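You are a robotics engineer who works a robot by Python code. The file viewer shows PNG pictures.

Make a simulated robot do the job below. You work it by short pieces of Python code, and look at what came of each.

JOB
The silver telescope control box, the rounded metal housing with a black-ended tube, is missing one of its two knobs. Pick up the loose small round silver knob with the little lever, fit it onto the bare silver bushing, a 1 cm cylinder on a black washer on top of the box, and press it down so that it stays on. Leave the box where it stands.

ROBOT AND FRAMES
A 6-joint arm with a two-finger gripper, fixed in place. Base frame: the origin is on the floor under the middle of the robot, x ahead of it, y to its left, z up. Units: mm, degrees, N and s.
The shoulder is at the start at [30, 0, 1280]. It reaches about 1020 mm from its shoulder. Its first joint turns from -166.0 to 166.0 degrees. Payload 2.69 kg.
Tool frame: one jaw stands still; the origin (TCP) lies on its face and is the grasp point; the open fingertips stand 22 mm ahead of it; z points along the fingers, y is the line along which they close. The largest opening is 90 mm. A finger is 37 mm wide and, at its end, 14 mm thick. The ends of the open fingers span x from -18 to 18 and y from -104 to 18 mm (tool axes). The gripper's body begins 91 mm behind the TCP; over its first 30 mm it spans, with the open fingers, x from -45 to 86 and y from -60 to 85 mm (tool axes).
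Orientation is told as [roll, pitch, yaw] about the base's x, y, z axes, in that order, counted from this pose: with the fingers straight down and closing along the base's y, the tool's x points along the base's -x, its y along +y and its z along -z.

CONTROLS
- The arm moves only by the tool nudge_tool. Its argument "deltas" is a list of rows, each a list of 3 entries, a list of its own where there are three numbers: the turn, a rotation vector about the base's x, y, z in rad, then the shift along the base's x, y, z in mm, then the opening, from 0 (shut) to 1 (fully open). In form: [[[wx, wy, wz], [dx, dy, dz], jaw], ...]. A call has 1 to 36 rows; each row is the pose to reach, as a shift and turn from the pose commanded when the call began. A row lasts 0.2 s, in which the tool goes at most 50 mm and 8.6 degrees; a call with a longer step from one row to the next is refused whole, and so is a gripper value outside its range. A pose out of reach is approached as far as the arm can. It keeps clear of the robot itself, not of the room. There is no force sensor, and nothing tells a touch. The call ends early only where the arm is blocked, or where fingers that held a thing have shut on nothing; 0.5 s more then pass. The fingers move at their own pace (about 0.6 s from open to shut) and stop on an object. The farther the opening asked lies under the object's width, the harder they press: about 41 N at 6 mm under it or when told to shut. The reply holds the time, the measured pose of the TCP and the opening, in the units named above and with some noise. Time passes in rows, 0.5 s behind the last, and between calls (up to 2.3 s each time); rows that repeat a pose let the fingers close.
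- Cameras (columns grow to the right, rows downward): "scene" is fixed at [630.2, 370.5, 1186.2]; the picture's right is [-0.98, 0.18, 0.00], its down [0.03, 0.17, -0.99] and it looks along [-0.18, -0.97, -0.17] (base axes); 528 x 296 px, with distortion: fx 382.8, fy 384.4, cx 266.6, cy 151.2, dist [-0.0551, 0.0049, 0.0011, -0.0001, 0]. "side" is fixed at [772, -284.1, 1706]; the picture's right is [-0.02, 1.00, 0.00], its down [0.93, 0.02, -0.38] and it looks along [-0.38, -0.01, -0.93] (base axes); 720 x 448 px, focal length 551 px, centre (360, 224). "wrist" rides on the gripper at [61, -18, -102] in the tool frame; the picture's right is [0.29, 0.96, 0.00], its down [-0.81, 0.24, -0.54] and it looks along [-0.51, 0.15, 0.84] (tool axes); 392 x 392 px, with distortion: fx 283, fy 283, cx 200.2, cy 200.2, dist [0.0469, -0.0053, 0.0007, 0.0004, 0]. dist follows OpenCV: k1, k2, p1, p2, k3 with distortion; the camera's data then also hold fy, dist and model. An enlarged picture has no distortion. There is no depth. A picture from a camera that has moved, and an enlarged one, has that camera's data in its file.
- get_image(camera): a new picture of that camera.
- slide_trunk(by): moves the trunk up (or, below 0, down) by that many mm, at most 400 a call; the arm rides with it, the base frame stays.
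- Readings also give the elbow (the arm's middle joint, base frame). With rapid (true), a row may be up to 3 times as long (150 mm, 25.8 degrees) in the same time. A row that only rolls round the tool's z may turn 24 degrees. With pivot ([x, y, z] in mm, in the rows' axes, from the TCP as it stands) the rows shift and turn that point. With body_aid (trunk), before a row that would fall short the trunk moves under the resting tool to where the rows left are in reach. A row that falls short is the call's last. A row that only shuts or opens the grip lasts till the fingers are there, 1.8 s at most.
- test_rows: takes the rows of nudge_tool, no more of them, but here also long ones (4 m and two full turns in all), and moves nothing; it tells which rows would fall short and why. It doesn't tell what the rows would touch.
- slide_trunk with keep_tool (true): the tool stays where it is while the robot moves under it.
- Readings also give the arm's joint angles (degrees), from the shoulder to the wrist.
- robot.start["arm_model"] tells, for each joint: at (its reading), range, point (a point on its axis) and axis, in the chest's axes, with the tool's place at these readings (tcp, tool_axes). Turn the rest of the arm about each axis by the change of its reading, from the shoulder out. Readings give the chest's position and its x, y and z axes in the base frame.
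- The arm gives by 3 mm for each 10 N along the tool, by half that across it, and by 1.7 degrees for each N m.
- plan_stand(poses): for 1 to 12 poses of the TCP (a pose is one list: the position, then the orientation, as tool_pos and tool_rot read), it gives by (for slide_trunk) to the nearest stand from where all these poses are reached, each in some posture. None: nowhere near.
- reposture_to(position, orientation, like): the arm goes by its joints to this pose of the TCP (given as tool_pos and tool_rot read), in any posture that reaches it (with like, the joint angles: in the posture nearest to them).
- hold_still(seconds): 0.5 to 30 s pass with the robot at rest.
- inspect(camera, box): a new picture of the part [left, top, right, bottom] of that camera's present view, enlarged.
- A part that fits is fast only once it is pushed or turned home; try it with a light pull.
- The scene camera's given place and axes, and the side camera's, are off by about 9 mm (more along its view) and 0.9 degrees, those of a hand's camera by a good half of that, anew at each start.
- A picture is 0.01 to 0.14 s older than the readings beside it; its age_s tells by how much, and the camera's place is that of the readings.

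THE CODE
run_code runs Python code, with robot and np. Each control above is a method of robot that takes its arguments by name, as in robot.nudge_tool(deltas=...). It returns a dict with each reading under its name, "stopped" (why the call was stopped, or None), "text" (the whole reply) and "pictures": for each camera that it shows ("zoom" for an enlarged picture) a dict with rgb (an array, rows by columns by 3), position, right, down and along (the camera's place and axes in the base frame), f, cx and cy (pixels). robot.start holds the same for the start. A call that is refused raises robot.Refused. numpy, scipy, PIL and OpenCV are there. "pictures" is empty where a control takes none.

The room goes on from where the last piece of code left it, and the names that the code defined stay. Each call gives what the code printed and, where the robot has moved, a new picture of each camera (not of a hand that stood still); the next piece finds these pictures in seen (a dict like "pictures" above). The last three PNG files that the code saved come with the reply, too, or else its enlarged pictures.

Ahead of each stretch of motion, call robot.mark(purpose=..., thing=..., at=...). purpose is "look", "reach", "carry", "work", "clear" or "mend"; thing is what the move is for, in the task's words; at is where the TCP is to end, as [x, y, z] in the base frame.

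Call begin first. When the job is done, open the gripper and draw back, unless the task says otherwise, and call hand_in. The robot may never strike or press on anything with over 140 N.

Request:
begin()

```text
The code runs in /workdir/runs/start0.
t: 0.0
tool_pos: [394.8, -447.7, 1157.3]
tool_rot: [0.1, 0.1, 0.0]
opening: 90.1
joint angles: [50.8, 33.2, 0.0, 95.0, 0.0, 51.7, -50.8]
elbow: [191.3, -200.1, 1597.4]
trunk travel left (down, up): [-349.0, 191.0]
chest position: [3.9, -3.0, 1279.6]
chest axes: [[1.0, -0.0002, -0.0023], [0.0002, 1.0, 0.0023], [0.0023, -0.0023, 1.0]]
at 0 s; pictures: scene, wrist, side
```

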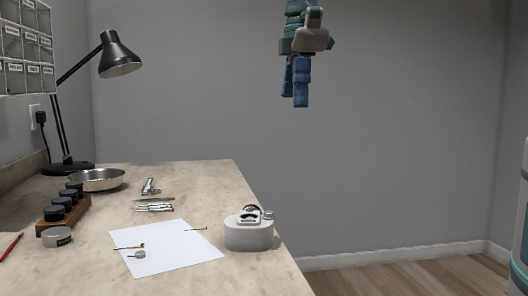

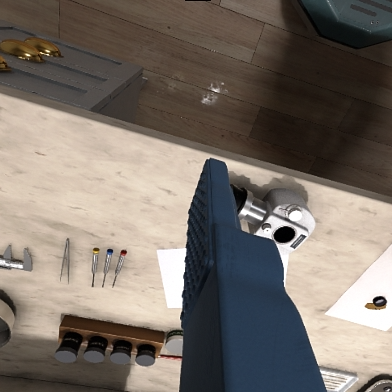

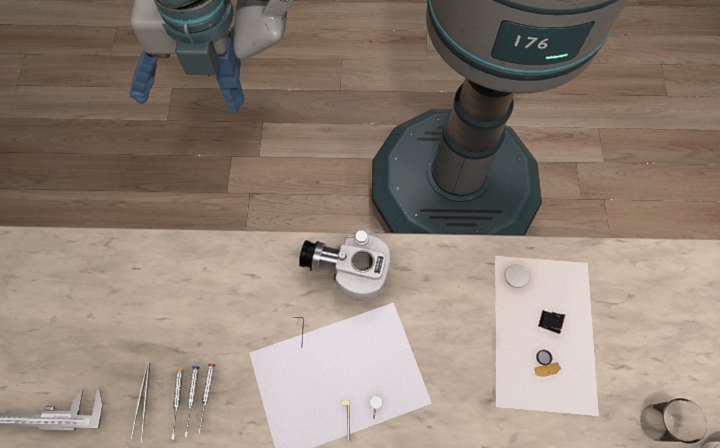

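```python
import json
print({k:v for k,v in robot.start.items() if k not in('pictures',)})
for k,p in robot.start['pictures'].items():
    print(k,{a:b for a,b in p.items() if a!='rgb'})
from PIL import Image
z1=robot.inspect(camera='side',box=[290,215,410,310])['pictures']['zoom']
z2=robot.inspect(camera='side',box=[330,375,410,435])['pictures']['zoom']
z3=robot.inspect(camera='scene',box=[205,190,295,260])['pictures']['zoom']
for z in (z1,z2,z3): print(z['rgb'].shape,{a:b for a,b in z.items() if a!='rgb'})
```

```text
{'stopped': None, 'text': 't: 0.0\ntool_pos: [394.8, -447.7, 1157.3]\ntool_rot: [0.1, 0.1, 0.0]\nopening: 90.1\njoint angles: [50.8, 33.2, 0.0, 95.0, 0.0, 51.7, -50.8]\nelbow: [191.3, -200.1, 1597.4]\ntrunk travel left (down, up): [-349.0, 191.0]\nchest position: [3.9, -3.0, 1279.6]\nchest axes: [[1.0, -0.0002, -0.0023], [0.0002, 1.0, 0.0023], [0.0023, -0.0023, 1.0]]', 't': 0.0, 'tool_pos': [394.8, -447.7, 1157.3], 'tool_rot': [0.1, 0.1, 0.0], 'opening': 90.1, 'joint angles': [50.8, 33.2, 0.0, 95.0, 0.0, 51.7, -50.8], 'elbow': [191.3, -200.1, 1597.4], 'trunk travel left (down, up)': [-349.0, 191.0], 'chest position': [3.9, -3.0, 1279.6], 'chest axes': [[1.0, -0.0002, -0.0023], [0.0002, 1.0, 0.0023], [0.0023, -0.0023, 1.0]], 'arm_model': {'at': [50.82, 33.19, 0.0, 95.0, 0.0, 51.7, -50.81], 'range': [[-164.0, 164.0], [-84.0, 118.0], [0.0, 0.0], [2.0, 147.0], [-164.0, 164.0], [-115.0, 115.0], [-172.0, 172.0]], 'point': [[27.5, 2.6, -172.4], [27.1, 3.0, 0.7], [69.0, -48.4, 102.8], [187.6, -194.0, 319.3], [262.6, -286.1, 276.7], [389.4, -441.5, 120.0], [389.6, -441.8, 50.0]], 'axis': [[0.0023, -0.0023, -1.0], [0.7751, 0.6318, 0.0003], [0.0, 0.0, 0.0], [0.7751, 0.6318, 0.0003], [0.498, -0.6106, -0.6158], [0.7752, 0.6318, 0.0003], [0.0035, -0.0037, -1.0]], 'slides':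 [False, False, False, False, False, False, False], 'tcp': [390.2, -442.4, -118.0], 'tool_axes': [[-1.0, 0.0002, -0.0035], [0.0002, 1.0, -0.0037], [0.0035, -0.0037, -1.0]]}}
scene {'position': array([ 630.2,  370.5, 1186.2]), 'right': array([-0.983 ,  0.1836,  0.    ]), 'down': array([ 0.0314,  0.1682, -0.9852]), 'along': array([-0.1809, -0.9685, -0.1712]), 'f': 382.8, 'cx': 266.6, 'cy': 151.2, 'fy': 384.4, 'dist': array([-0.0551,  0.0049,  0.0011, -0.0001,  0.    ]), 'model': 'radial', 'age_s': 0.088}
wrist {'position': array([ 333.9, -466.6, 1259.2]), 'right': array([-0.2884,  0.9575,  0.0019]), 'down': array([0.8083, 0.2424, 0.5366]), 'along': array([ 0.5134,  0.1562, -0.8438]), 'f': 283.0, 'cx': 200.2, 'cy': 200.2, 'fy': 283.0, 'dist': array([ 0.0469, -0.0053,  0.0007,  0.0004,  0.    ]), 'model': 'radial', 'age_s': 0.019}
side {'position': array([ 772. , -284.1, 1706. ]), 'right': array([-0.0233,  0.9997,  0.    ]), 'down': array([ 0.9267,  0.0216, -0.3753]), 'along': array([-0.3752, -0.0088, -0.9269]), 'f': 550.8, 'cx': 360.0, 'cy': 224.0, 'age_s': 0.063}
(448, 720, 3) {'position': array([ 772. , -284.1, 1706. ]), 'right': array([-0.0233,  0.9997,  0.    ]), 'down': array([ 0.9267,  0.0216, -0.3753]), 'along': array([-0.3752, -0.0088, -0.9269]), 'f': 2597.2, 'cx': 407.2, 'cy': 42.4, 'age_s': 0.063}
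(448, 720, 3) {'position': array([ 772. , -284.1, 1706. ]), 'right': array([-0.0233,  0.9997,  0.    ]), 'down': array([ 0.9267,  0.0216, -0.3753]), 'along': array([-0.3752, -0.0088, -0.9269]), 'f': 4112.3, 'cx': 285.3, 'cy': -1127.5, 'age_s': 0.063}
(296, 528, 3) {'position': array([ 630.2,  370.5, 1186.2]), 'right': array([-0.983 ,  0.1836,  0.    ]), 'down': array([ 0.0314,  0.1682, -0.9852]), 'along': array([-0.1809, -0.9685, -0.1712]), 'f': 1616.0, 'cx': 334.5, 'cy': -163.3, 'age_s': 0.088}
at 0 s; pictures: 002_zoom.png, 003_zoom.png, 004_zoom.png
```

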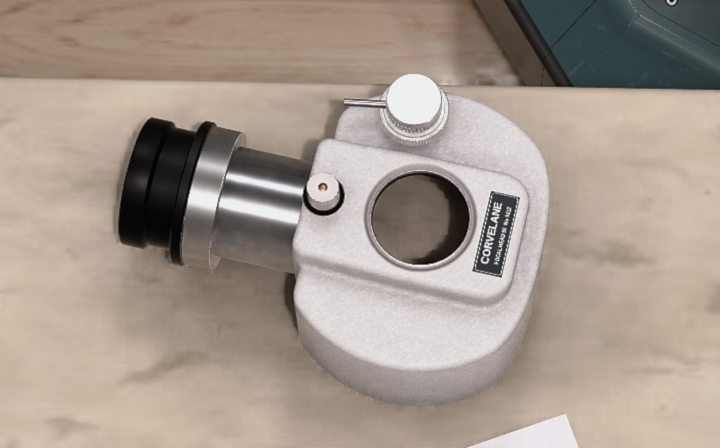

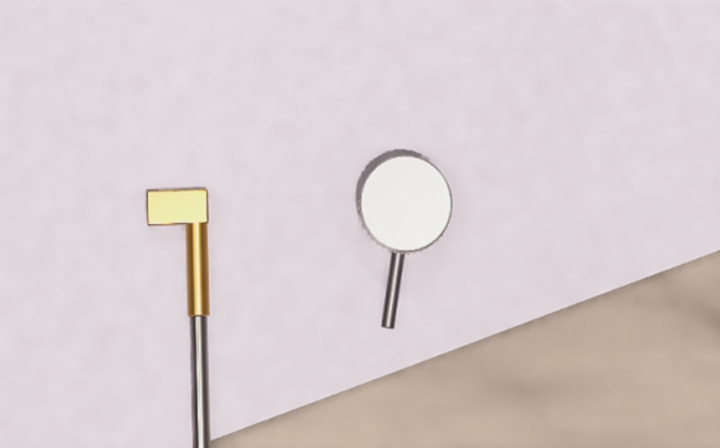

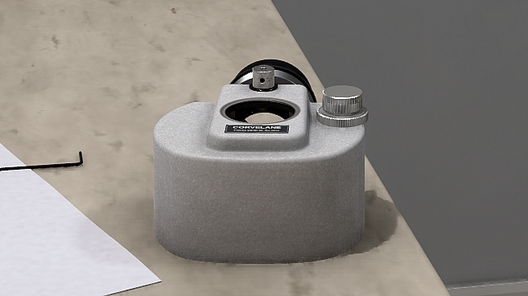

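```python
z4=robot.inspect(camera='scene',box=[115,238,165,268])['pictures']['zoom']
z5=robot.inspect(camera='scene',box=[228,198,278,228])['pictures']['zoom']
z6=robot.inspect(camera='side',box=[320,235,380,275])['pictures']['zoom']
for z in (z4,z5,z6): print(z['rgb'].shape,{a:b for a,b in z.items() if a!='rgb'})
```

```text
(296, 528, 3) {'position': array([ 630.2,  370.5, 1186.2]), 'right': array([-0.983 ,  0.1836,  0.    ]), 'down': array([ 0.0314,  0.1682, -0.9852]), 'along': array([-0.1809, -0.9685, -0.1712]), 'f': 3680.9, 'cx': 1493.9, 'cy': -836.0, 'age_s': 0.088}
(296, 528, 3) {'position': array([ 630.2,  370.5, 1186.2]), 'right': array([-0.983 ,  0.1836,  0.    ]), 'down': array([ 0.0314,  0.1682, -0.9852]), 'along': array([-0.1809, -0.9685, -0.1712]), 'f': 3775.2, 'cx': 398.5, 'cy': -460.0, 'age_s': 0.088}
(448, 720, 3) {'position': array([ 772. , -284.1, 1706. ]), 'right': array([-0.0233,  0.9997,  0.    ]), 'down': array([ 0.9267,  0.0216, -0.3753]), 'along': array([-0.3752, -0.0088, -0.9269]), 'f': 6168.4, 'cx': 472.0, 'cy': -123.2, 'age_s': 0.063}
at 0 s; pictures: 005_zoom.png, 006_zoom.png, 007_zoom.png
```

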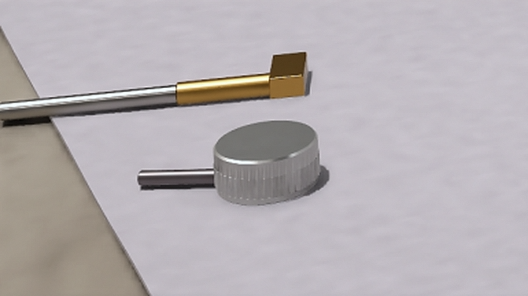

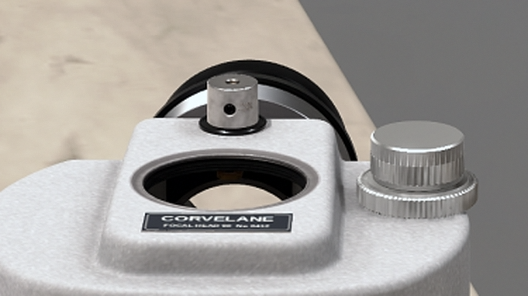

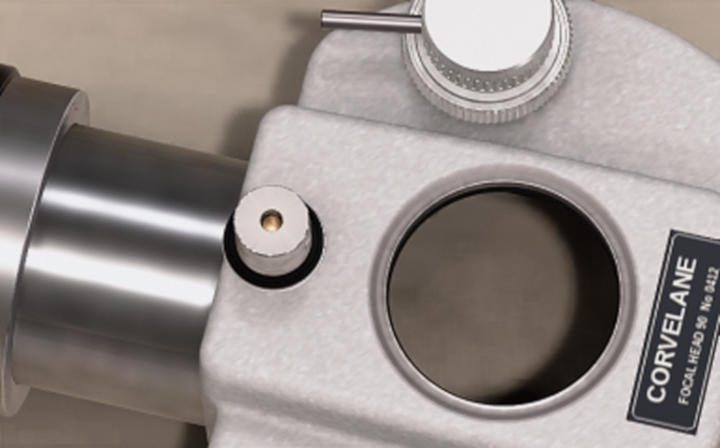

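```python
import cv2
def ray(p,u,v):
    f=p['f']; fy=p.get('fy',f)
    if p.get('dist') is not None:
        K=np.array([[f,0,p['cx']],[0,fy,p['cy']],[0,0,1.]])
        x,y=cv2.undistortPoints(np.array([[[u,v]]],float),K,np.array(p['dist'],float))[0,0]
    else: x,y=(u-p['cx'])/f,(v-p['cy'])/fy
    d=x*np.array(p['right'])+y*np.array(p['down'])+np.array(p['along'])
    return np.array(p['position'],float),d/np.linalg.norm(d)
def tri(*rs):
    A=np.zeros((3,3));b=np.zeros(3)
    for o,d in rs:
        M=np.eye(3)-np.outer(d,d);A+=M;b+=M@o
    X=np.linalg.solve(A,b)
    return X,[np.round((np.eye(3)-np.outer(d,d))@(X-o),1) for o,d in rs]
def proj(p,X):
    q=np.array(X,float)-np.array(p['position']); z=q@p['along']
    x=q@p['right']/z;y=q@p['down']/z
    if p.get('dist') is not None:
        k1,k2,p1,p2,k3=p['dist'];r2=x*x+y*y;s=1+k1*r2+k2*r2*r2+k3*r2**3
        x,y=x*s+2*p1*x*y+p2*(r2+2*x*x),y*s+p1*(r2+2*y*y)+2*p2*x*y
    return np.array([p['cx']+p['f']*x,p['cy']+p.get('fy',p['f'])*y])
def onz(r,z):
    o,d=r;return o+d*(z-o[2])/d[2]
print('knob',tri(ray(z2,406,203),ray(z4,266,142)))
print('lever',tri(ray(z2,388,327),ray(z4,139,179)))
print('bush',tri(ray(z6,271,220),ray(z5,232,80)))
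print('knob2',tri(ray(z1,413,98),ray(z5,417,135)))
print('hole',tri(ray(z6,504,295),ray(z5,225,180)))
w1=robot.inspect(camera='wrist',box=[220,170,330,280])['pictures']['zoom']
print({a:b for a,b in w1.items() if a!='rgb'})
s1=robot.inspect(camera='side',box=[110,20,270,120])['pictures']['zoom']
c1=robot.inspect(camera='scene',box=[255,45,345,115])['pictures']['zoom']
```

```text
knob (array([ 721.96751069, -261.7484566 ,  909.46481886]), [array([ 7.7,  1.4, -0.5]), array([-7.7, -1.4,  0.5])])
lever (array([ 743.57186518, -264.40643775,  903.16163826]), [array([ 7.9,  1.7, -0.3]), array([-7.9, -1.7,  0.3])])
bush (array([ 527.14374027, -315.66366714,  963.73304221]), [array([ 7.2, -0.2, -2.4]), array([-7.2,  0.2,  2.4])])
knob2 (array([ 496.35556602, -289.37837641,  959.7965509 ]), [array([ 7. , -0.4, -2.7]), array([-7. ,  0.4,  2.7])])
hole (array([ 533.01191293, -285.93307999,  954.32659582]), [array([ 6.9, -0.1, -2.3]), array([-6.9,  0.1,  2.3])])
{'position': array([ 333.9, -466.6, 1259.2]), 'right': array([-0.2884,  0.9575,  0.0019]), 'down': array([0.8083, 0.2424, 0.5366]), 'along': array([ 0.5134,  0.1562, -0.8438]), 'f': 1011.6, 'cx': -68.9, 'cy': 107.8, 'age_s': 0.019}
at 0 s; pictures: 008_zoom.png, 009_zoom.png, 010_zoom.png
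```

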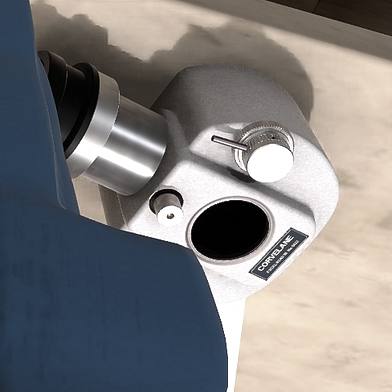

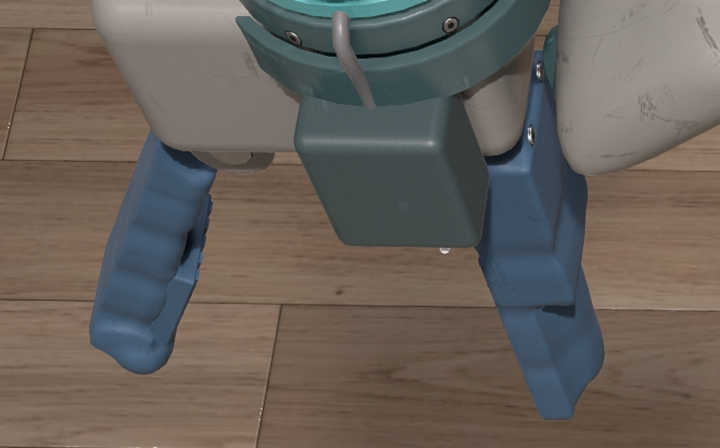

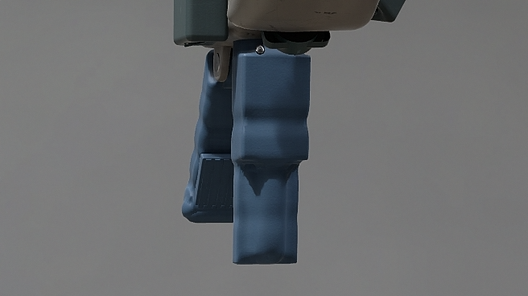

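```python
s2=robot.inspect(camera='side',box=[205,80,265,120])['pictures']['zoom']
c2=robot.inspect(camera='scene',box=[270,80,326,112])['pictures']['zoom']
w2=robot.inspect(camera='wrist',box=[165,145,265,245])['pictures']['zoom']
from scipy.spatial.transform import Rotation as Rot
R0=np.diag([-1.,1,-1])
def toolR(rpy): return Rot.from_euler('xyz',rpy,degrees=True).as_matrix()@R0
T0=(toolR(robot.start['tool_rot']),np.array(robot.start['tool_pos']))
for c in [(18.5,0,22),(-18.5,0,22),(18.5,14,22),(-18.5,14,22)]:
    X=T0[1]+T0[0]@np.array(c)
    print(c,proj(s2,X).round(),proj(c2,X).round(),proj(w2,X).round())
r=robot.get_image(camera='wrist'); print(r['text'])
```

```text
(18.5, 0, 22) [358. 195.] [388. 259.] [187. -21.]
(-18.5, 0, 22) [321. 483.] [238. 261.] [101. 233.]
(18.5, 14, 22) [485. 197.] [405. 262.] [299.  11.]
(-18.5, 14, 22) [450. 486.] [253. 264.] [200. 258.]
taken
at 0 s; pictures: 011_zoom.png, 012_zoom.png, 013_zoom.png
```

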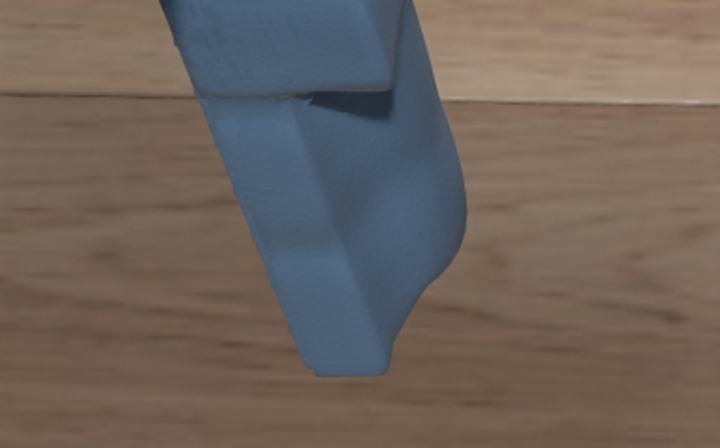

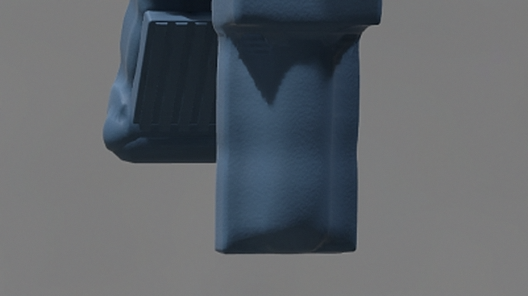

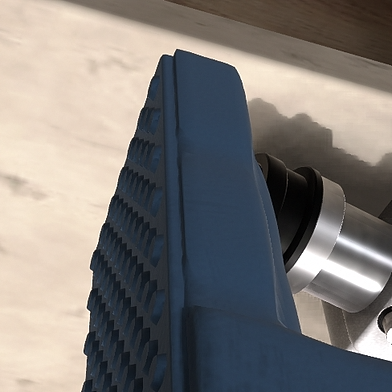

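```python
cmd={'p':np.array(robot.start['tool_pos'],float),'R':Rot.from_euler('xyz',[0,0,0],degrees=True),'j':1.0}
log=[]
def plan(p1,rpy1=None,j1=None,via=None,n=None,vmax=42.,wmax=7.):
    p0=cmd['p'];p1=np.array(p1,float)
    R1=cmd['R'] if rpy1 is None else Rot.from_euler('xyz',rpy1,degrees=True)
    j1=cmd['j'] if j1 is None else j1
    w=(R1*cmd['R'].inv()).as_rotvec()
    P=[p0]+[np.array(v,float) for v in (via or [])]+[p1]
    ts=np.linspace(0,1,400)
    def bez(t):
        Q=list(P)
        while len(Q)>1: Q=[(1-t)*a+t*b for a,b in zip(Q[:-1],Q[1:])]
        return Q[0]
    C=np.array([bez(t) for t in ts]);L=np.r_[0,np.cumsum(np.linalg.norm(np.diff(C,axis=0),axis=1))]
    if n is None: n=int(max(2,np.ceil(1.57*L[-1]/vmax),np.ceil(1.57*np.degrees(np.linalg.norm(w))/wmax)))
    rows=[]
    for i in range(1,n+1):
        s=0.5-0.5*np.cos(np.pi*i/n)
        p=np.array([np.interp(s*L[-1],L,C[:,k]) for k in range(3)]) if L[-1]>1e-9 else p0
        rows.append([[float(a) for a in w*s],[float(a) for a in p-p0],float(cmd['j']+(j1-cmd['j'])*s)])
    return rows,{'p':p1,'R':R1,'j':j1}
def run(pl):
    rows,c=pl
    r=robot.nudge_tool(deltas=rows)
    cmd.update(c);log.append(r)
    print(r['text']);print('stopped',r['stopped'],'cmd',cmd['p'].round(2))
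    return r
pl=plan([724,-249.5,958],[0,0,-6],30/90,via=[[620,-310,1120],[724,-249.5,1050]])
print(len(pl[0]));print(robot.test_rows(deltas=pl[0])['text'])
robot.mark(purpose='reach',thing='loose small round silver knob',at=[724,-249.5,958])
r=run(pl)
```

```text
18
every row is in reach
t: 4.2
tool_pos: [723.5, -249.7, 956.2]
tool_rot: [0.1, 0.0, -5.9]
opening: 30.0
joint angles: [19.9, 71.6, 0.0, 51.7, 0.1, 56.6, -14.0]
elbow: [406.5, -134.0, 1366.3]
joints allow a turn about the tool's z of: [180.0, -150.0]
trunk travel left (down, up): [-349.0, 191.0]
chest position: [5.8, -2.7, 1279.8]
chest axes: [[1.0, 0.0, -0.0042], [0.0, 1.0, 0.0014], [0.0042, -0.0014, 1.0]]
stopped None cmd [ 724.  -249.5  958. ]
at 4 s; pictures: scene, wrist, side
```

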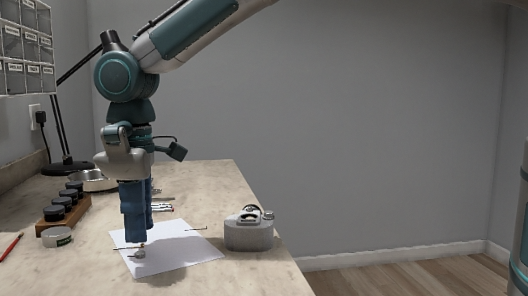

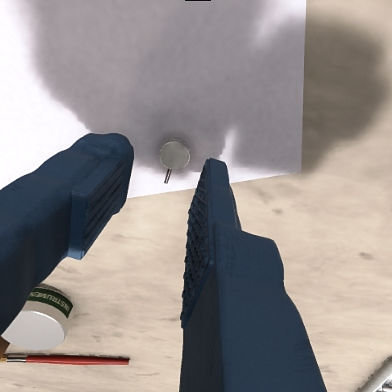

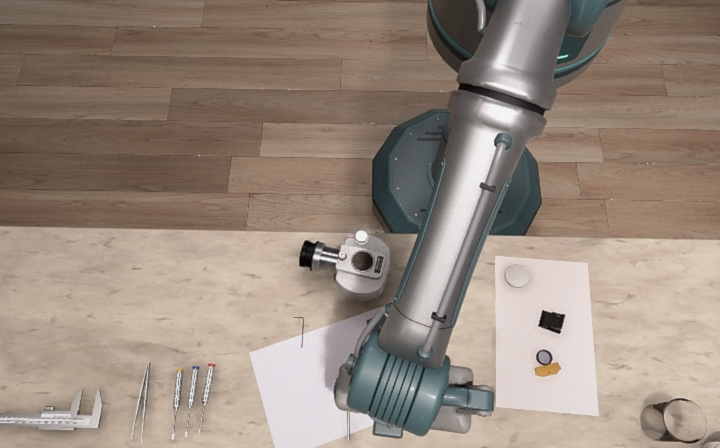

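```python
seen1=dict(seen); r1=r
c3=robot.inspect(camera='scene',box=[95,215,183,265])['pictures']['zoom']
w3=robot.inspect(camera='wrist',box=[60,110,240,290])['pictures']['zoom']
w4=robot.inspect(camera='wrist',box=[152,122,232,202])['pictures']['zoom']
for z in (c3,w3,w4): print({a:b for a,b in z.items() if a!='rgb'})
```

```text
{'position': array([ 630.2,  370.5, 1186.2]), 'right': array([-0.983 ,  0.1836,  0.    ]), 'down': array([ 0.0314,  0.1682, -0.9852]), 'along': array([-0.1809, -0.9685, -0.1712]), 'f': 2215.9, 'cx': 1011.1, 'cy': -369.1, 'age_s': 0.088}
{'position': array([ 661.6, -262. , 1058.9]), 'right': array([-0.1869,  0.9824,  0.0017]), 'down': array([0.8291, 0.1567, 0.5367]), 'along': array([ 0.527 ,  0.1017, -0.8438]), 'f': 619.7, 'cx': 304.3, 'cy': 196.5, 'age_s': 0.018}
{'position': array([ 661.6, -262. , 1058.9]), 'right': array([-0.1869,  0.9824,  0.0017]), 'down': array([0.8291, 0.1567, 0.5367]), 'along': array([ 0.527 ,  0.1017, -0.8438]), 'f': 1388.6, 'cx': 236.0, 'cy': 382.8, 'age_s': 0.018}
at 4 s; pictures: 018_zoom.png, 019_zoom.png, 020_zoom.png
```

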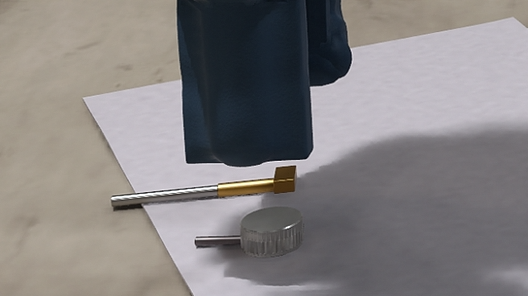

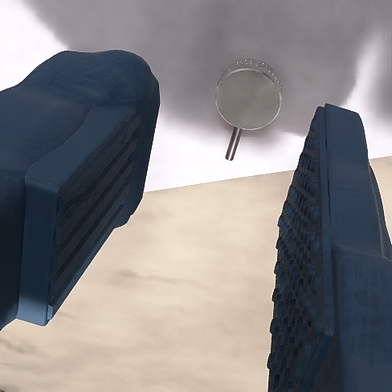

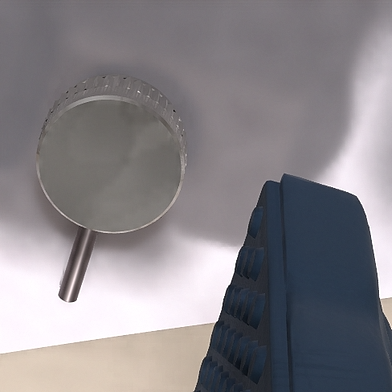

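```python
def zoom(cam,box,n=1):
    zs=[robot.inspect(camera=cam,box=[int(b) for b in box])['pictures']['zoom'] for _ in range(n)]
    z=dict(zs[0]); z['rgb']=np.mean([a['rgb'].astype(float) for a in zs],axis=0)
    return z
def mosaic(cam,box,f,step):
    # undistorted high-res mosaic from tiles
    tiles=[]
    for y in range(box[1],box[3],step[1]-6):
        for x in range(box[0],box[2],step[0]-6):
            tiles.append(zoom(cam,[x,y,x+step[0],y+step[1]]))
    xs=[];ys=[]
    for t in tiles:
        h,w=t['rgb'].shape[:2]
        xs+= [(-t['cx'])/t['f'],(w-t['cx'])/t['f']]; ys+=[(-t['cy'])/t['f'],(h-t['cy'])/t['f']]
    cx=-min(xs)*f;cy=-min(ys)*f;W=int((max(xs)-min(xs))*f);H=int((max(ys)-min(ys))*f)
    acc=np.zeros((H,W,3));wt=np.zeros((H,W,1))
    for t in tiles:
        s=f/t['f'];M=np.array([[s,0,cx-0.5-s*(t['cx']-0.5)],[0,s,cy-0.5-s*(t['cy']-0.5)]])
        acc+=cv2.warpAffine(t['rgb'],M,(W,H),flags=cv2.INTER_LINEAR)
        wt+=cv2.warpAffine(np.ones(t['rgb'].shape[:2]),M,(W,H),flags=cv2.INTER_LINEAR)[...,None]
    z=dict(tiles[0]);z.update(rgb=acc/np.maximum(wt,1e-6),f=f,cx=cx,cy=cy);return z
def save(z,name,g=1.0,s=1):
    im=np.clip(255*(np.asarray(z['rgb'],float)/255)**g,0,255).astype(np.uint8)
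    if s!=1: im=cv2.resize(im,None,fx=s,fy=s,interpolation=cv2.INTER_CUBIC)
    Image.fromarray(im).save(name)
m1=mosaic('wrist',[50,115,230,290],1700,(66,66))
print(m1['rgb'].shape,m1['cx'],m1['cy'])
c4=zoom('scene',[118,205,168,250],3)
save(m1,'a.png',0.55);save(c4,'b.png',0.5,2);save(c2,'c.png',0.55,2)
```

```text
(1113, 1109, 3) 894.7686116700202 510.42459562321596
at 4 s; pictures: a.png, b.png, c.png
```

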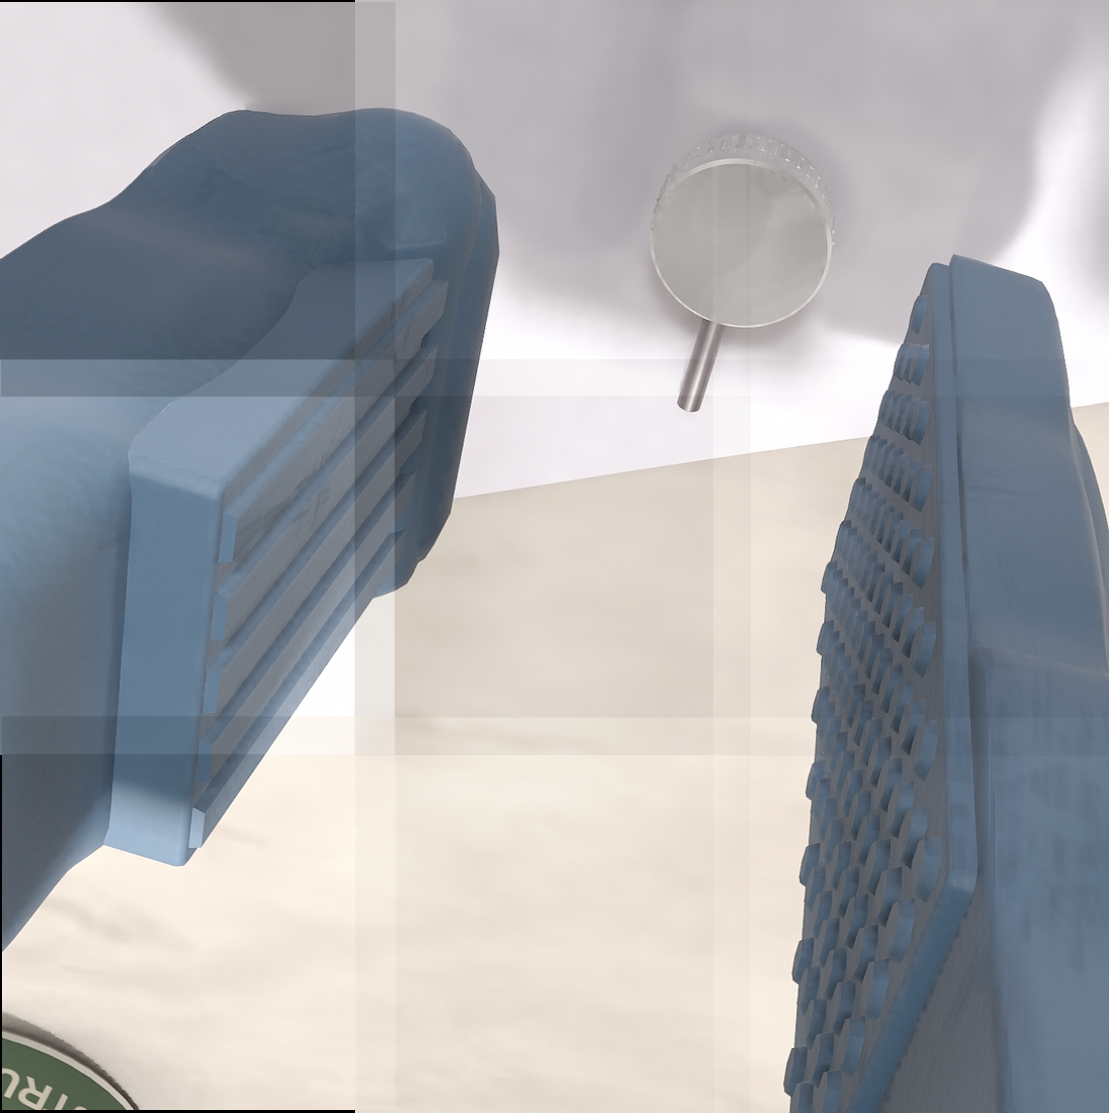

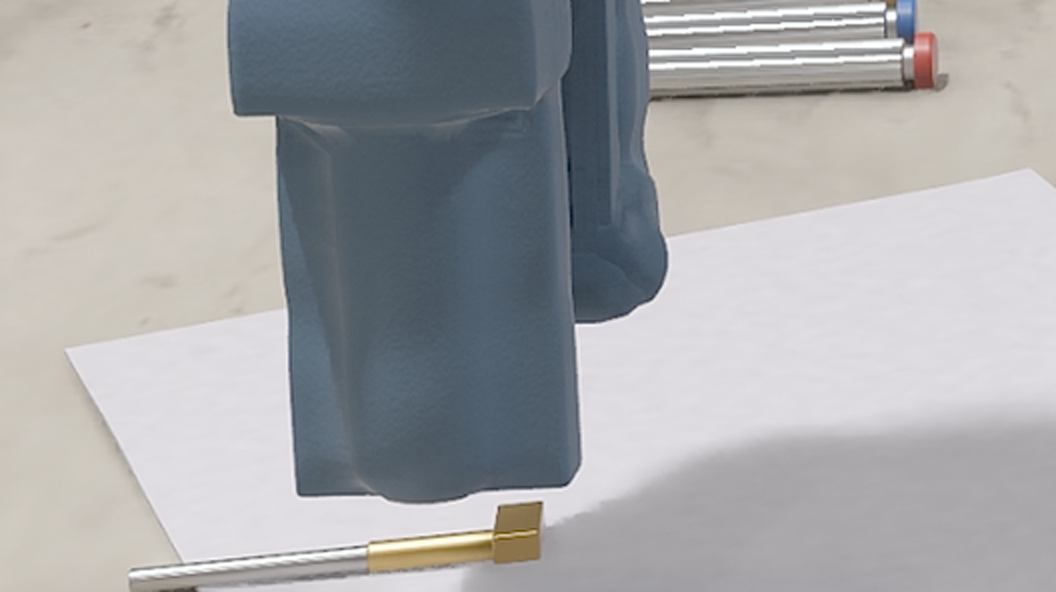

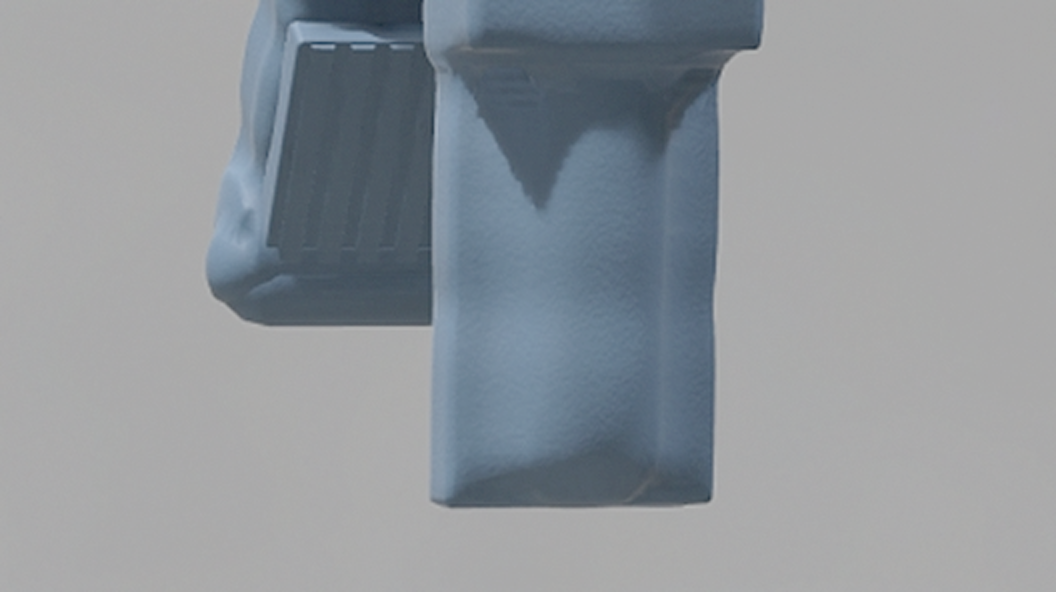

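```python
def around(cam,u,v):
    w,h={'scene':(88,50),'side':(120,75),'wrist':(66,66)}[cam]
    W,H={'scene':(528,296),'side':(720,448),'wrist':(392,392)}[cam]
    x=int(np.clip(u-w/2,0,W-w));y=int(np.clip(v-h/2,0,H-h))
    return zoom(cam,[x,y,x+w,y+h])
pa=[around('scene',135,275),around('scene',215,245),around('scene',165,205),around('scene',40,238)]
pb=[around('side',275,335),around('side',180,380)]
pc=[around('wrist',302,171),around('wrist',120,355)]
def grid(zs,nc):
    ims=[np.asarray(z['rgb']).astype(np.uint8) for z in zs]
    return np.vstack([np.hstack(ims[i:i+nc]) for i in range(0,len(ims),nc)])
Image.fromarray(grid(pa,2)).save('a.png');Image.fromarray(grid(pb,1)).save('b.png')
st=robot.start['pictures']
Image.fromarray(np.vstack([grid(pc,2),cv2.resize(st['wrist']['rgb'][220:318,0:196],None,fx=4,fy=4,interpolation=cv2.INTER_CUBIC)])).save('c.png')
```

```text
at 4 s; pictures: a.png, b.png, c.png
```

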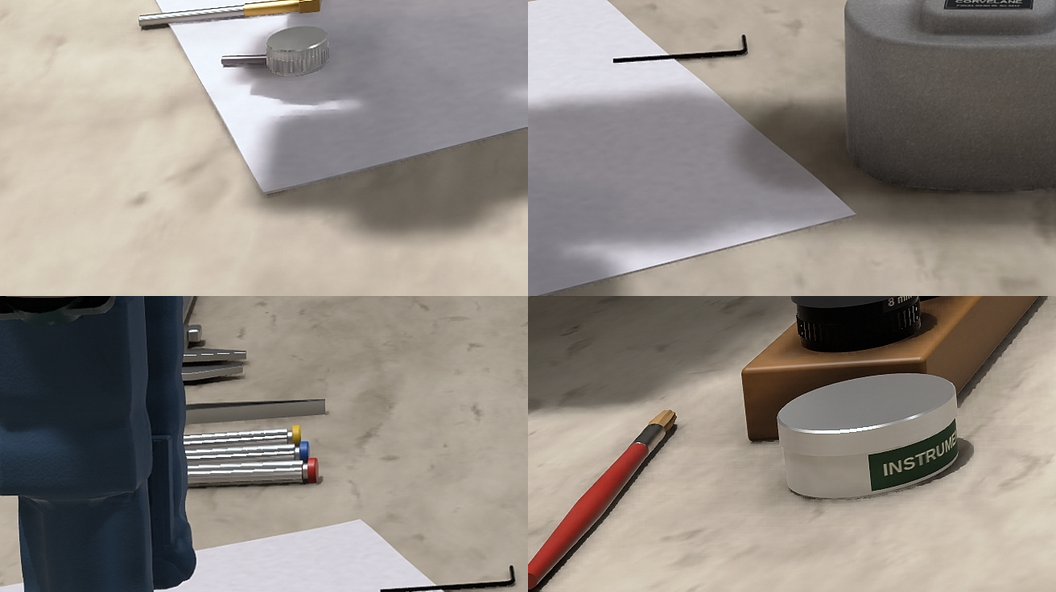

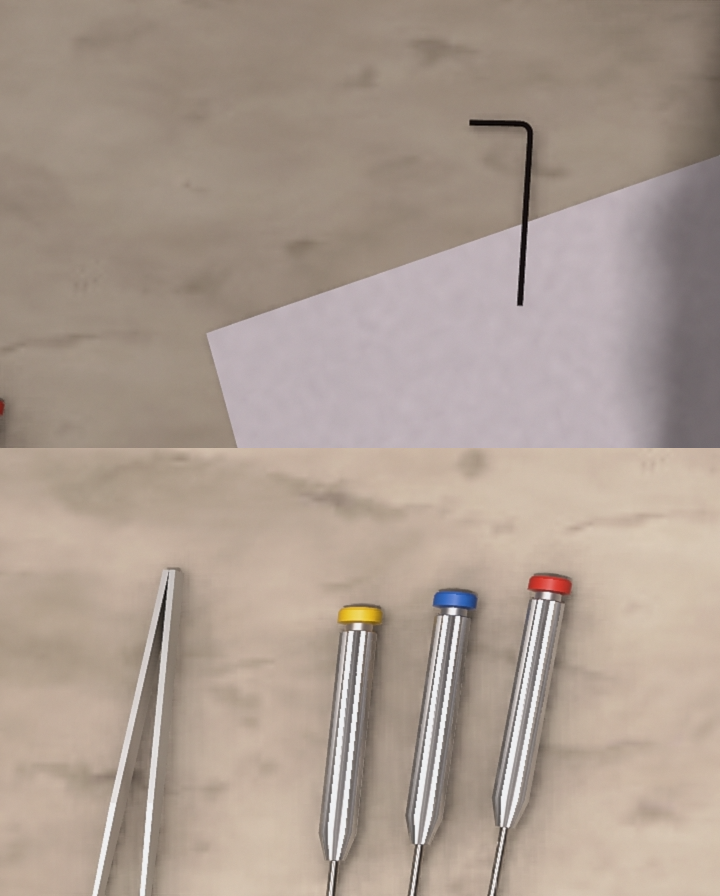

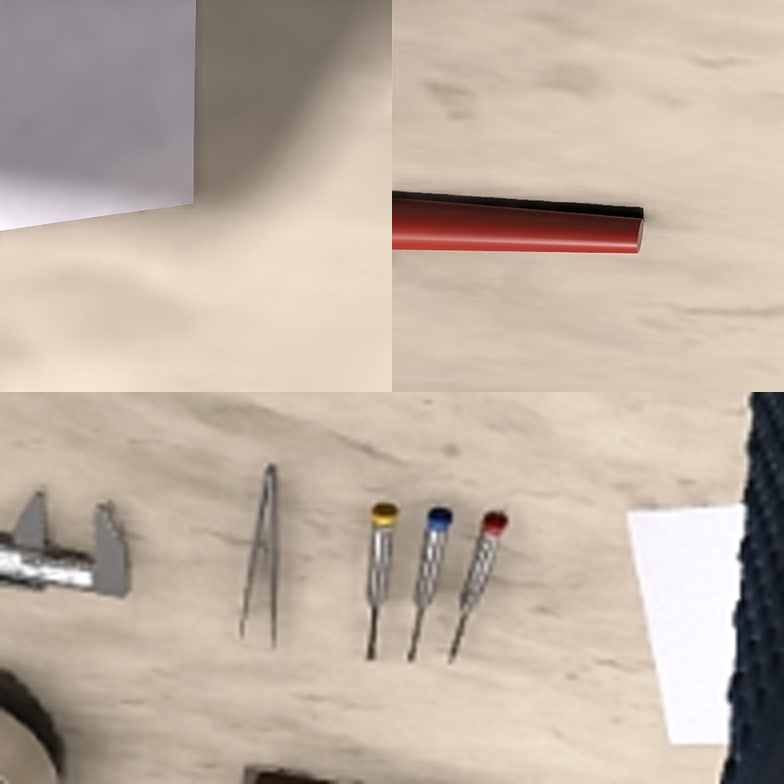

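```python
from scipy.optimize import least_squares
poses={0:T0,1:(toolR(r1['tool_rot']),np.array(r1['tool_pos']))}
def camR(p):
    M=np.array([p['right'],p['down'],p['along']]).T
    U,_,V=np.linalg.svd(M);return U@V
def nrm(p,u,v):
    o,d=ray(p,u,v);q=np.array([p['right'],p['down'],p['along']])@d;return q[:2]/q[2]
for k,p in ((0,st['wrist']),(1,w3)):
    print(poses[k][0].T@(p['position']-poses[k][1]),(poses[k][0].T@camR(p)).T.round(4).tolist())
Wp=poses[1][0].T@(w3['position']-poses[1][1]);WR=poses[1][0].T@camR(w3)
nom={'scene':(camR(st['scene']),st['scene']['position']),'side':(camR(st['side']),st['side']['position']),'wrist':(WR,Wp)}
obs=[] # name, cam, pose id, normalised xy, sigma
def ob(name,cam,k,p,u,v,s=1.5): obs.append((name,cam,k,nrm(p,u,v),s/p['f']))
ob('knob','side',0,z2,406,203);ob('knob','scene',0,z4,266,142);ob('knob','wrist',1,m1,741,244)
ob('lever','side',0,z2,388,327);ob('lever','scene',0,z4,139,179);ob('lever','wrist',1,m1,688,405,3)
ob('bush','side',0,z6,271,220);ob('bush','scene',0,z5,232,80);ob('bush','wrist',0,w1,171,215)
ob('k2','side',0,z1,413,98);ob('k2','scene',0,z5,417,135);ob('k2','wrist',0,w1,270,163)
ob('pA','scene',1,pa[0],265,192);ob('pA','wrist',1,pc[0],193,204);ob('pA','side',0,st['side'],431,403,1)
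ob('pB','scene',1,pa[1],856-528,213);ob('pB','side',0,st['side'],393.5,303,1)
ob('pC','scene',1,pa[2],360,519-296);ob('pC','side',1,pb[0],206,333);ob('pC','wrist',0,st['wrist'],627/4,220+(512-392)/4,.7)
ob('red','scene',1,pa[2],313,470-296,2);ob('red','side',1,pb[1],550,584-448,2);ob('red','wrist',0,st['wrist'],494/4,220+(523-392)/4,.7)
ob('yel','scene',1,pa[2],297,436-296,2);ob('yel','side',1,pb[1],360,615-448,2);ob('yel','wrist',0,st['wrist'],384/4,220+(515-392)/4,.7)
ob('hex','scene',1,pa[1],613-528,61);ob('hex','side',1,pb[0],520,305)
ob('jar','scene',1,pa[3],867-528,402-296,3);ob('jar','wrist',1,seen1['wrist'],34,331,2)
# finger corners: f+0 = (+w,0,22) ...
ob('f+0','wrist',1,m1,933,263,5);ob('f+1','wrist',1,m1,1045,280,6)
ob('f-1','scene',1,c4,149,248,3);ob('f+1','scene',1,c4,285,243,3);ob('f+0','scene',1,c4,291,230,5)
ob('f-0','scene',0,c2,215,252,2);ob('f+1','scene',0,c2,356,252,2)
ob('f-0','side',0,s2,305,374,5);ob('f-1','side',0,s2,388,375,4)
def solve(obs,poses,verbose=True,extra=None):
    names=sorted({o[0] for o in obs if o[0][0]!='f'});ks=sorted(poses)
    def unpack(x):
        cams={}
        for i,c in enumerate(('scene','side','wrist')):
            cams[c]=(nom[c][0]@Rot.from_rotvec(x[6*i:6*i+3]/1000).as_matrix(),nom[c][1]+nom[c][0]@x[6*i+3:6*i+6])
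        fw,ft,fy,fz=x[18:22];i=22
        P={}
        for k in ks:
            P[k]=(Rot.from_rotvec(x[i:i+3]/1000).as_matrix()@poses[k][0],poses[k][1]+x[i+3:i+6]);i+=6
        X={n:x[i+3*j:i+3*j+3] for j,n in enumerate(names)}
        for s,sg in (('+',1),('-',-1)):
            X['f'+s+'0']=np.array([sg*(16+fw),fy,22+fz]);X['f'+s+'1']=np.array([sg*(16+fw),9+ft,22+fz])
        return cams,P,X
    def res(x):
        cams,P,X=unpack(x);r=[]
        for n,c,k,xy,s in obs:
            Y=X[n]
            if n[0] in 'fT': Y=P[k][1]+P[k][0]@Y
            R,o=cams[c]
            if c=='wrist': R,o=P[k][0]@R,P[k][1]+P[k][0]@o
            q=R.T@(Y-o);r+=list((q[:2]/q[2]-xy)/s)
        r+=list(x[0:3]/10)+list(x[3:6]/[6,6,10])+list(x[6:9]/10)+list(x[9:12]/[6,6,10])+list(x[12:15]/6)+list(x[15:18]/[3.5,3.5,6])
        r+=list(x[18:22]/[2,2,.6,.4]);i=22
        for k in ks: r+=list(x[i:i+3]/1.2)+list(x[i+3:i+6]/.3);i+=6
        r+=[(X['pA'][2]-X['pB'][2])/.1,(X['pA'][2]-X['pC'][2])/.1]
        if extra: r+=extra(cams,P,X)
        return np.array(r)
    x0=np.r_[np.zeros(22+6*len(ks)),np.concatenate([[0,-10,15] if n[0]=='T' else [650,-300,905.] for n in names])]
    s=least_squares(res,x0);cams,P,X=unpack(s.x)
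    sd=np.sqrt(np.diag(np.linalg.inv(s.jac.T@s.jac)))
    if verbose:
        print('cost',2*s.cost,'dof',len(s.fun)-len(s.x));print(s.x[:18].reshape(3,6).round(1),sd[:18].reshape(3,6).round(1),s.x[18:22].round(2))
        print(s.x[22:22+6*len(ks)].reshape(-1,6).round(2))
        for j,n in enumerate(names): print(n,X[n].round(2),sd[22+6*len(ks)+3*j:][:3].round(2))
        print([(o[0],o[1],o[2],s.fun[2*i:2*i+2].round(1).tolist()) for i,o in enumerate(obs) if abs(s.fun[2*i:2*i+2]).max()>1.5])
    return cams,P,X
np.set_printoptions(suppress=True,linewidth=150)
cams,P,X=solve(obs,poses)
print('knob in tool',P[1][0].T@(X['knob']-P[1][1]),'wrist',cams['wrist'][1])
```

```text
[  61.0777562   -18.72230804 -101.82638597] [[0.2884, 0.9575, 0.0003], [-0.8073, 0.2433, -0.5376], [-0.5148, 0.1548, 0.8432]]
[  60.30775618  -18.41842913 -102.73230268] [[0.2868, 0.958, -0.0], [-0.8086, 0.2421, -0.5363], [-0.5137, 0.1539, 0.844]]
cost 19.31349644718525 dof 47
[[ 1.7 15.3 -2.2 -4.4  3.   5.7]
 [-7.2  1.8  1.6 -1.   3.8  5.1]
 [ 4.5 -5.  -1.   2.5 -6.3  0.5]] [[2.4 2.7 2.1 2.1 1.9 1.4]
 [5.3 5.1 1.9 3.7 4.1 1.6]
 [2.7 2.6 3.3 0.7 0.7 1.2]] [-0.09 -0.16  0.01 -0.08]
[[-0.18  0.15 -0.37 -0.01 -0.08 -0.03]
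 [-0.08 -0.09  0.32 -0.01  0.09  0.04]]
bush [ 527.36 -314.88  960.03] [0.37 0.8  0.65]
hex [ 649.64 -370.35  899.9 ] [0.54 0.9  0.9 ]
jar [ 879.79 -348.4   921.41] [1.46 2.2  1.5 ]
k2 [ 497.06 -288.33  956.23] [0.45 0.9  0.67]
knob [ 721.71 -263.18  906.85] [0.47 0.75 0.74]
lever [ 743.26 -266.11  900.66] [0.52 0.79 0.77]
pA [ 721.17 -186.25  899.79] [0.51 0.83 0.72]
pB [ 580.44 -238.87  899.79] [0.61 1.22 0.72]
pC [ 657.8  -445.01  899.79] [0.6  0.95 0.72]
red [ 676.18 -495.66  903.16] [0.73 1.08 1.15]
yel [ 684.23 -539.43  903.56] [0.8  1.17 1.23]
[('f+0', 'wrist', 1, [0.3, -1.5])]
knob in tool [  0.38844706 -13.75548877  49.3710156 ] wrist [ 65.88238408 -17.45150688 -98.88850204]
at 4 s; pictures: none, as the robot has not moved
```

```python
def fix(p,cam,pose=None):
    R,o=cams[cam]
    if cam=='wrist' and pose is not None: R,o=pose[0]@R,pose[1]+pose[0]@o
    q=dict(p);q.update(position=o,right=R[:,0],down=R[:,1],along=R[:,2]);return q
mt=fix(m1,'wrist')
def sym(p,a,b):
    f=lambda x:np.r_[proj(p,[x[0],x[1],x[2]])-a,proj(p,[-x[0],x[1],x[2]])-b]
    s=least_squares(f,[14,-30,0]);return s.x.round(2),s.fun.round(1)
print('pad top',sym(mt,(222,490),(186,866)))
print('rib top',sym(mt,(236,515),(202,846)))
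print('rib bottom',sym(mt,(448,283),(402,548)))
print('pad bottom',sym(mt,(433,260),(385,572)))
print('tip ridge',sym(mt,(498,250),(452,510)))
print('block back',sym(mt,(130,455),(105,843)))
def onx(r,x):
    o,d=r;return o+d*(x-o[0])/d[0]
for n,uv,x in (('ribbot',(448,283),12),('padbot',(433,260),14),('fixed pad top',(948,893),16),('fixed pad tip',(933,263),16),('nub',(912,310),14),('nub',(914,850),14)):
    print(n,onx(ray(mt,*uv),x).round(2))
def circ(c,r,n=60,R=np.eye(3)): 
    t=np.linspace(0,2*np.pi,n,endpoint=False);return [np.array(c)+R@np.array([r*np.cos(a),r*np.sin(a),0]) for a in t]
def over(p,pts,s=2,g=1.0,crop=None):
    im=np.clip(255*(np.asarray(p['rgb'],float)/255)**g,0,255).astype(np.uint8)
    im=cv2.resize(im,None,fx=s,fy=s,interpolation=cv2.INTER_CUBIC)
    for Y in pts:
        u=proj(p,Y)*s-0.5
        cv2.circle(im,(int(u[0]*16),int(u[1]*16)),16,(255,0,0),-1,cv2.LINE_AA,4)
    return im
K=X['knob'];pts=circ(K,8.4)+circ(K-[0,0,7],8.4)
Image.fromarray(over(fix(z4,'scene'),pts)).save('a.png')
Image.fromarray(over(fix(w4,'wrist',P[1]),pts)).save('b.png')
save(s1,'c.png',.6,1.5)
```

```text
pad top (array([ 13.41, -37.4 , -26.22]), array([ 1. ,  0.1, -1.2, -0.1]))
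rib top (array([ 11.87, -36.69, -25.91]), array([ 0.8,  0.1, -0.9, -0.1]))
rib bottom (array([ 11.17, -33.09,   6.02]), array([-0.3, -0. ,  0.3,  0.1]))
pad bottom (array([ 13.02, -34.04,   5.12]), array([ 1.7,  0.3, -1.9, -0.3]))
tip ridge (array([ 11.32, -30.96,  12.56]), array([ 1.2,  0.2, -1.3, -0.2]))
block back (array([ 13.67, -42.22, -25.52]), array([ 0.4,  0. , -0.5, -0. ]))
ribbot [ 12.   -32.84   4.43]
padbot [ 14.   -33.83   3.18]
fixed pad top [ 16.    -0.49 -45.96]
fixed pad tip [16.   -0.17 20.19]
nub [14.   -1.25 15.33]
nub [ 14.    -1.39 -41.59]
at 4 s; pictures: a.png, b.png, c.png
```

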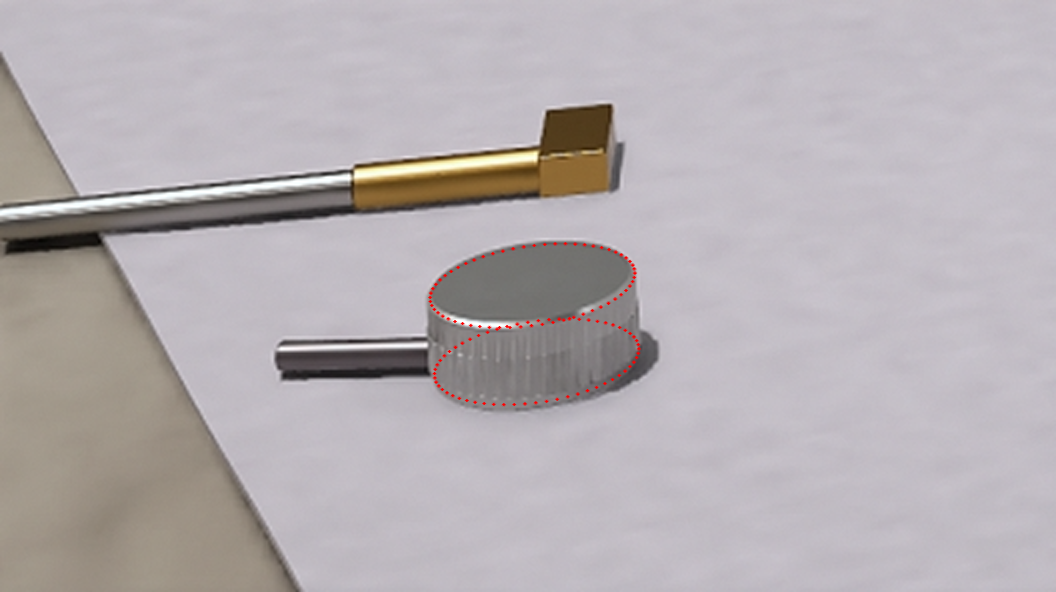

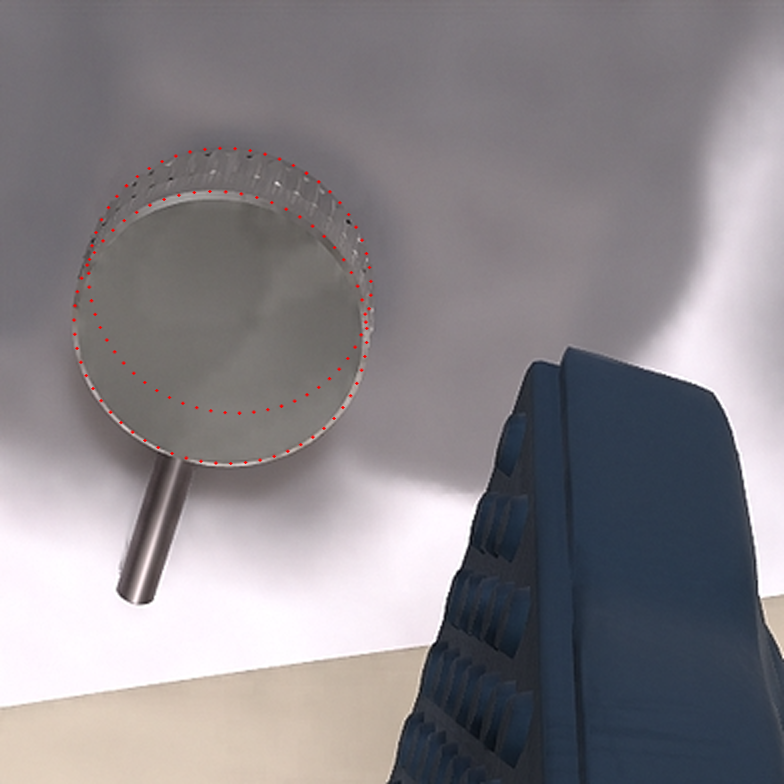

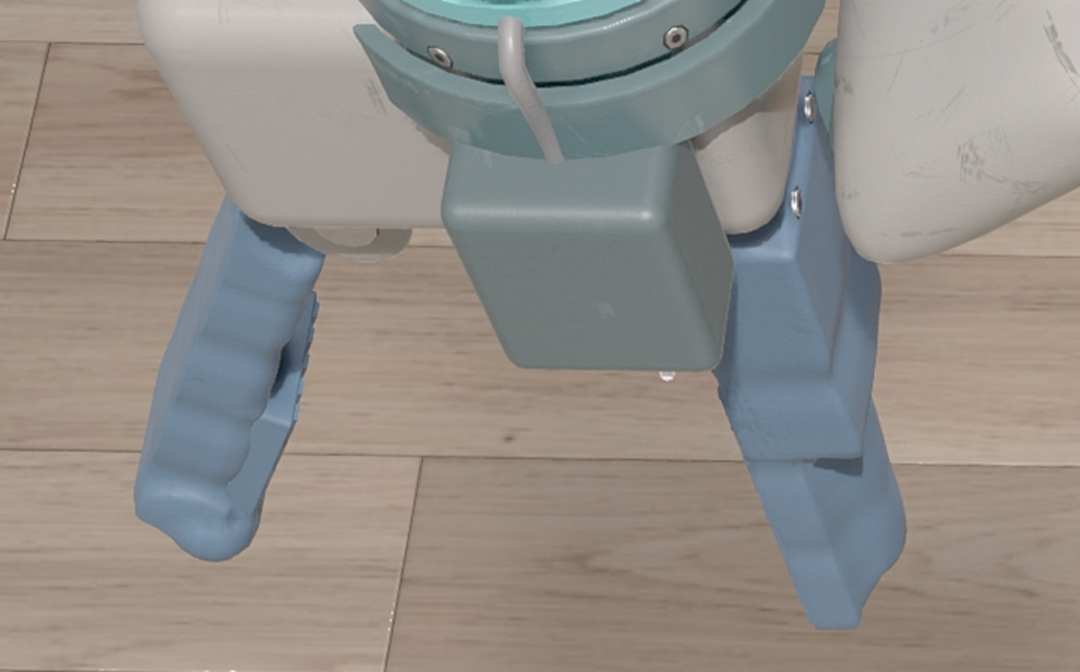

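```python
def totool(p,cam,pose):
    q=fix(p,cam);R,t=pose
    q.update(position=R.T@(q['position']-t),right=R.T@q['right'],down=R.T@q['down'],along=R.T@q['along']);return q
c2t=totool(c2,'scene',P[0]);s1t=totool(s1,'side',P[0]);c4t=totool(c4,'scene',P[1])
print('90 pad top',tri(ray(c2t,297/2,42/2),ray(s1t,297/1.5,421/1.5)),onx(ray(s1t,297/1.5,421/1.5),-13.4))
print('90 pad bot',tri(ray(c2t,268/2,247/2),ray(s1t,260/1.5,505/1.5)),onx(ray(s1t,260/1.5,505/1.5),-13.4))
def ony(r,y):
    o,d=r;return o+d*(y-o[1])/d[1]
for y in(-90,-100,-110): print('90 tip low',ony(ray(c2t,350/2,325/2),y).round(1),'padtop',ony(ray(c2t,297/2,42/2),y+20).round(1),'padbot',ony(ray(c2t,268/2,247/2),y).round(1),'bulge',ony(ray(c2t,207/2,265/2),y).round(1))
for y in(-31,-34,-37,-40): print('30 tip low',ony(ray(c4t,585/2,322/2),y).round(1),'padbot',ony(ray(c4t,612/2,224/2),y).round(1),'bulge',ony(ray(c4t,667/2,258/2),y).round(1))
save(dict(rgb=s1['rgb'][250:390,70:230]),'a.png',.6,6)
w5=mosaic('wrist',[70,120,140,215],2200,(50,50))
w6=zoom('wrist',[85,125,151,191],6);w7=zoom('wrist',[85,160,151,226],6)
def stretch(im,lo,hi): return np.clip((im-lo)/(hi-lo),0,1)*255
Image.fromarray(cv2.resize(np.hstack([stretch(w['rgb'][...,2],15,90) for w in(w6,w7)]).astype(np.uint8),None,fx=1.7,fy=1.7,interpolation=cv2.INTER_CUBIC)).save('b.png')
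c5=zoom('scene',[130,200,180,235],8)
Image.fromarray(cv2.resize(stretch(c5['rgb'][...,2],10,100).astype(np.uint8)[:,100:400],None,fx=3,fy=3,interpolation=cv2.INTER_CUBIC)).save('c.png')
```

```text
90 pad top (array([-13.80108227, -72.94748815, -32.75413893]), [array([ 0.5,  0.1, -0.3]), array([-0.5, -0.1,  0.3])]) [-13.4        -72.71650939 -33.27229248]
90 pad bot (array([-13.07643255, -88.54662969,  -6.867453  ]), [array([ 0.9,  0.2, -0.5]), array([-0.9, -0.2,  0.5])]) [-13.4        -87.50329974  -9.14233862]
90 tip low [ -2.5 -90.    3.7] padtop [-15.1 -70.  -32.4] padbot [-13.7 -90.   -6.3] bulge [-21.8 -90.   -4. ]
90 tip low [   0.1 -100.     4.1] padtop [-12.6 -80.  -32.5] padbot [ -11.2 -100.    -6.1] bulge [ -19.4 -100.    -3.8]
90 tip low [   2.7 -110.     4.4] padtop [-10.1 -90.  -32.6] padbot [  -8.7 -110.    -5.9] bulge [ -17.  -110.    -3.6]
30 tip low [ 10.4 -31.   15.9] padbot [ 14.4 -31.    2.6] bulge [ 21.2 -31.    7.5]
30 tip low [  9.7 -34.   17. ] padbot [ 13.7 -34.    3.7] bulge [ 20.6 -34.    8.6]
30 tip low [  9.  -37.   18.2] padbot [ 13.1 -37.    4.8] bulge [ 19.9 -37.    9.7]
30 tip low [  8.3 -40.   19.3] padbot [ 12.4 -40.    5.9] bulge [ 19.3 -40.   10.8]
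at 4 s; pictures: a.png, b.png, c.png
```

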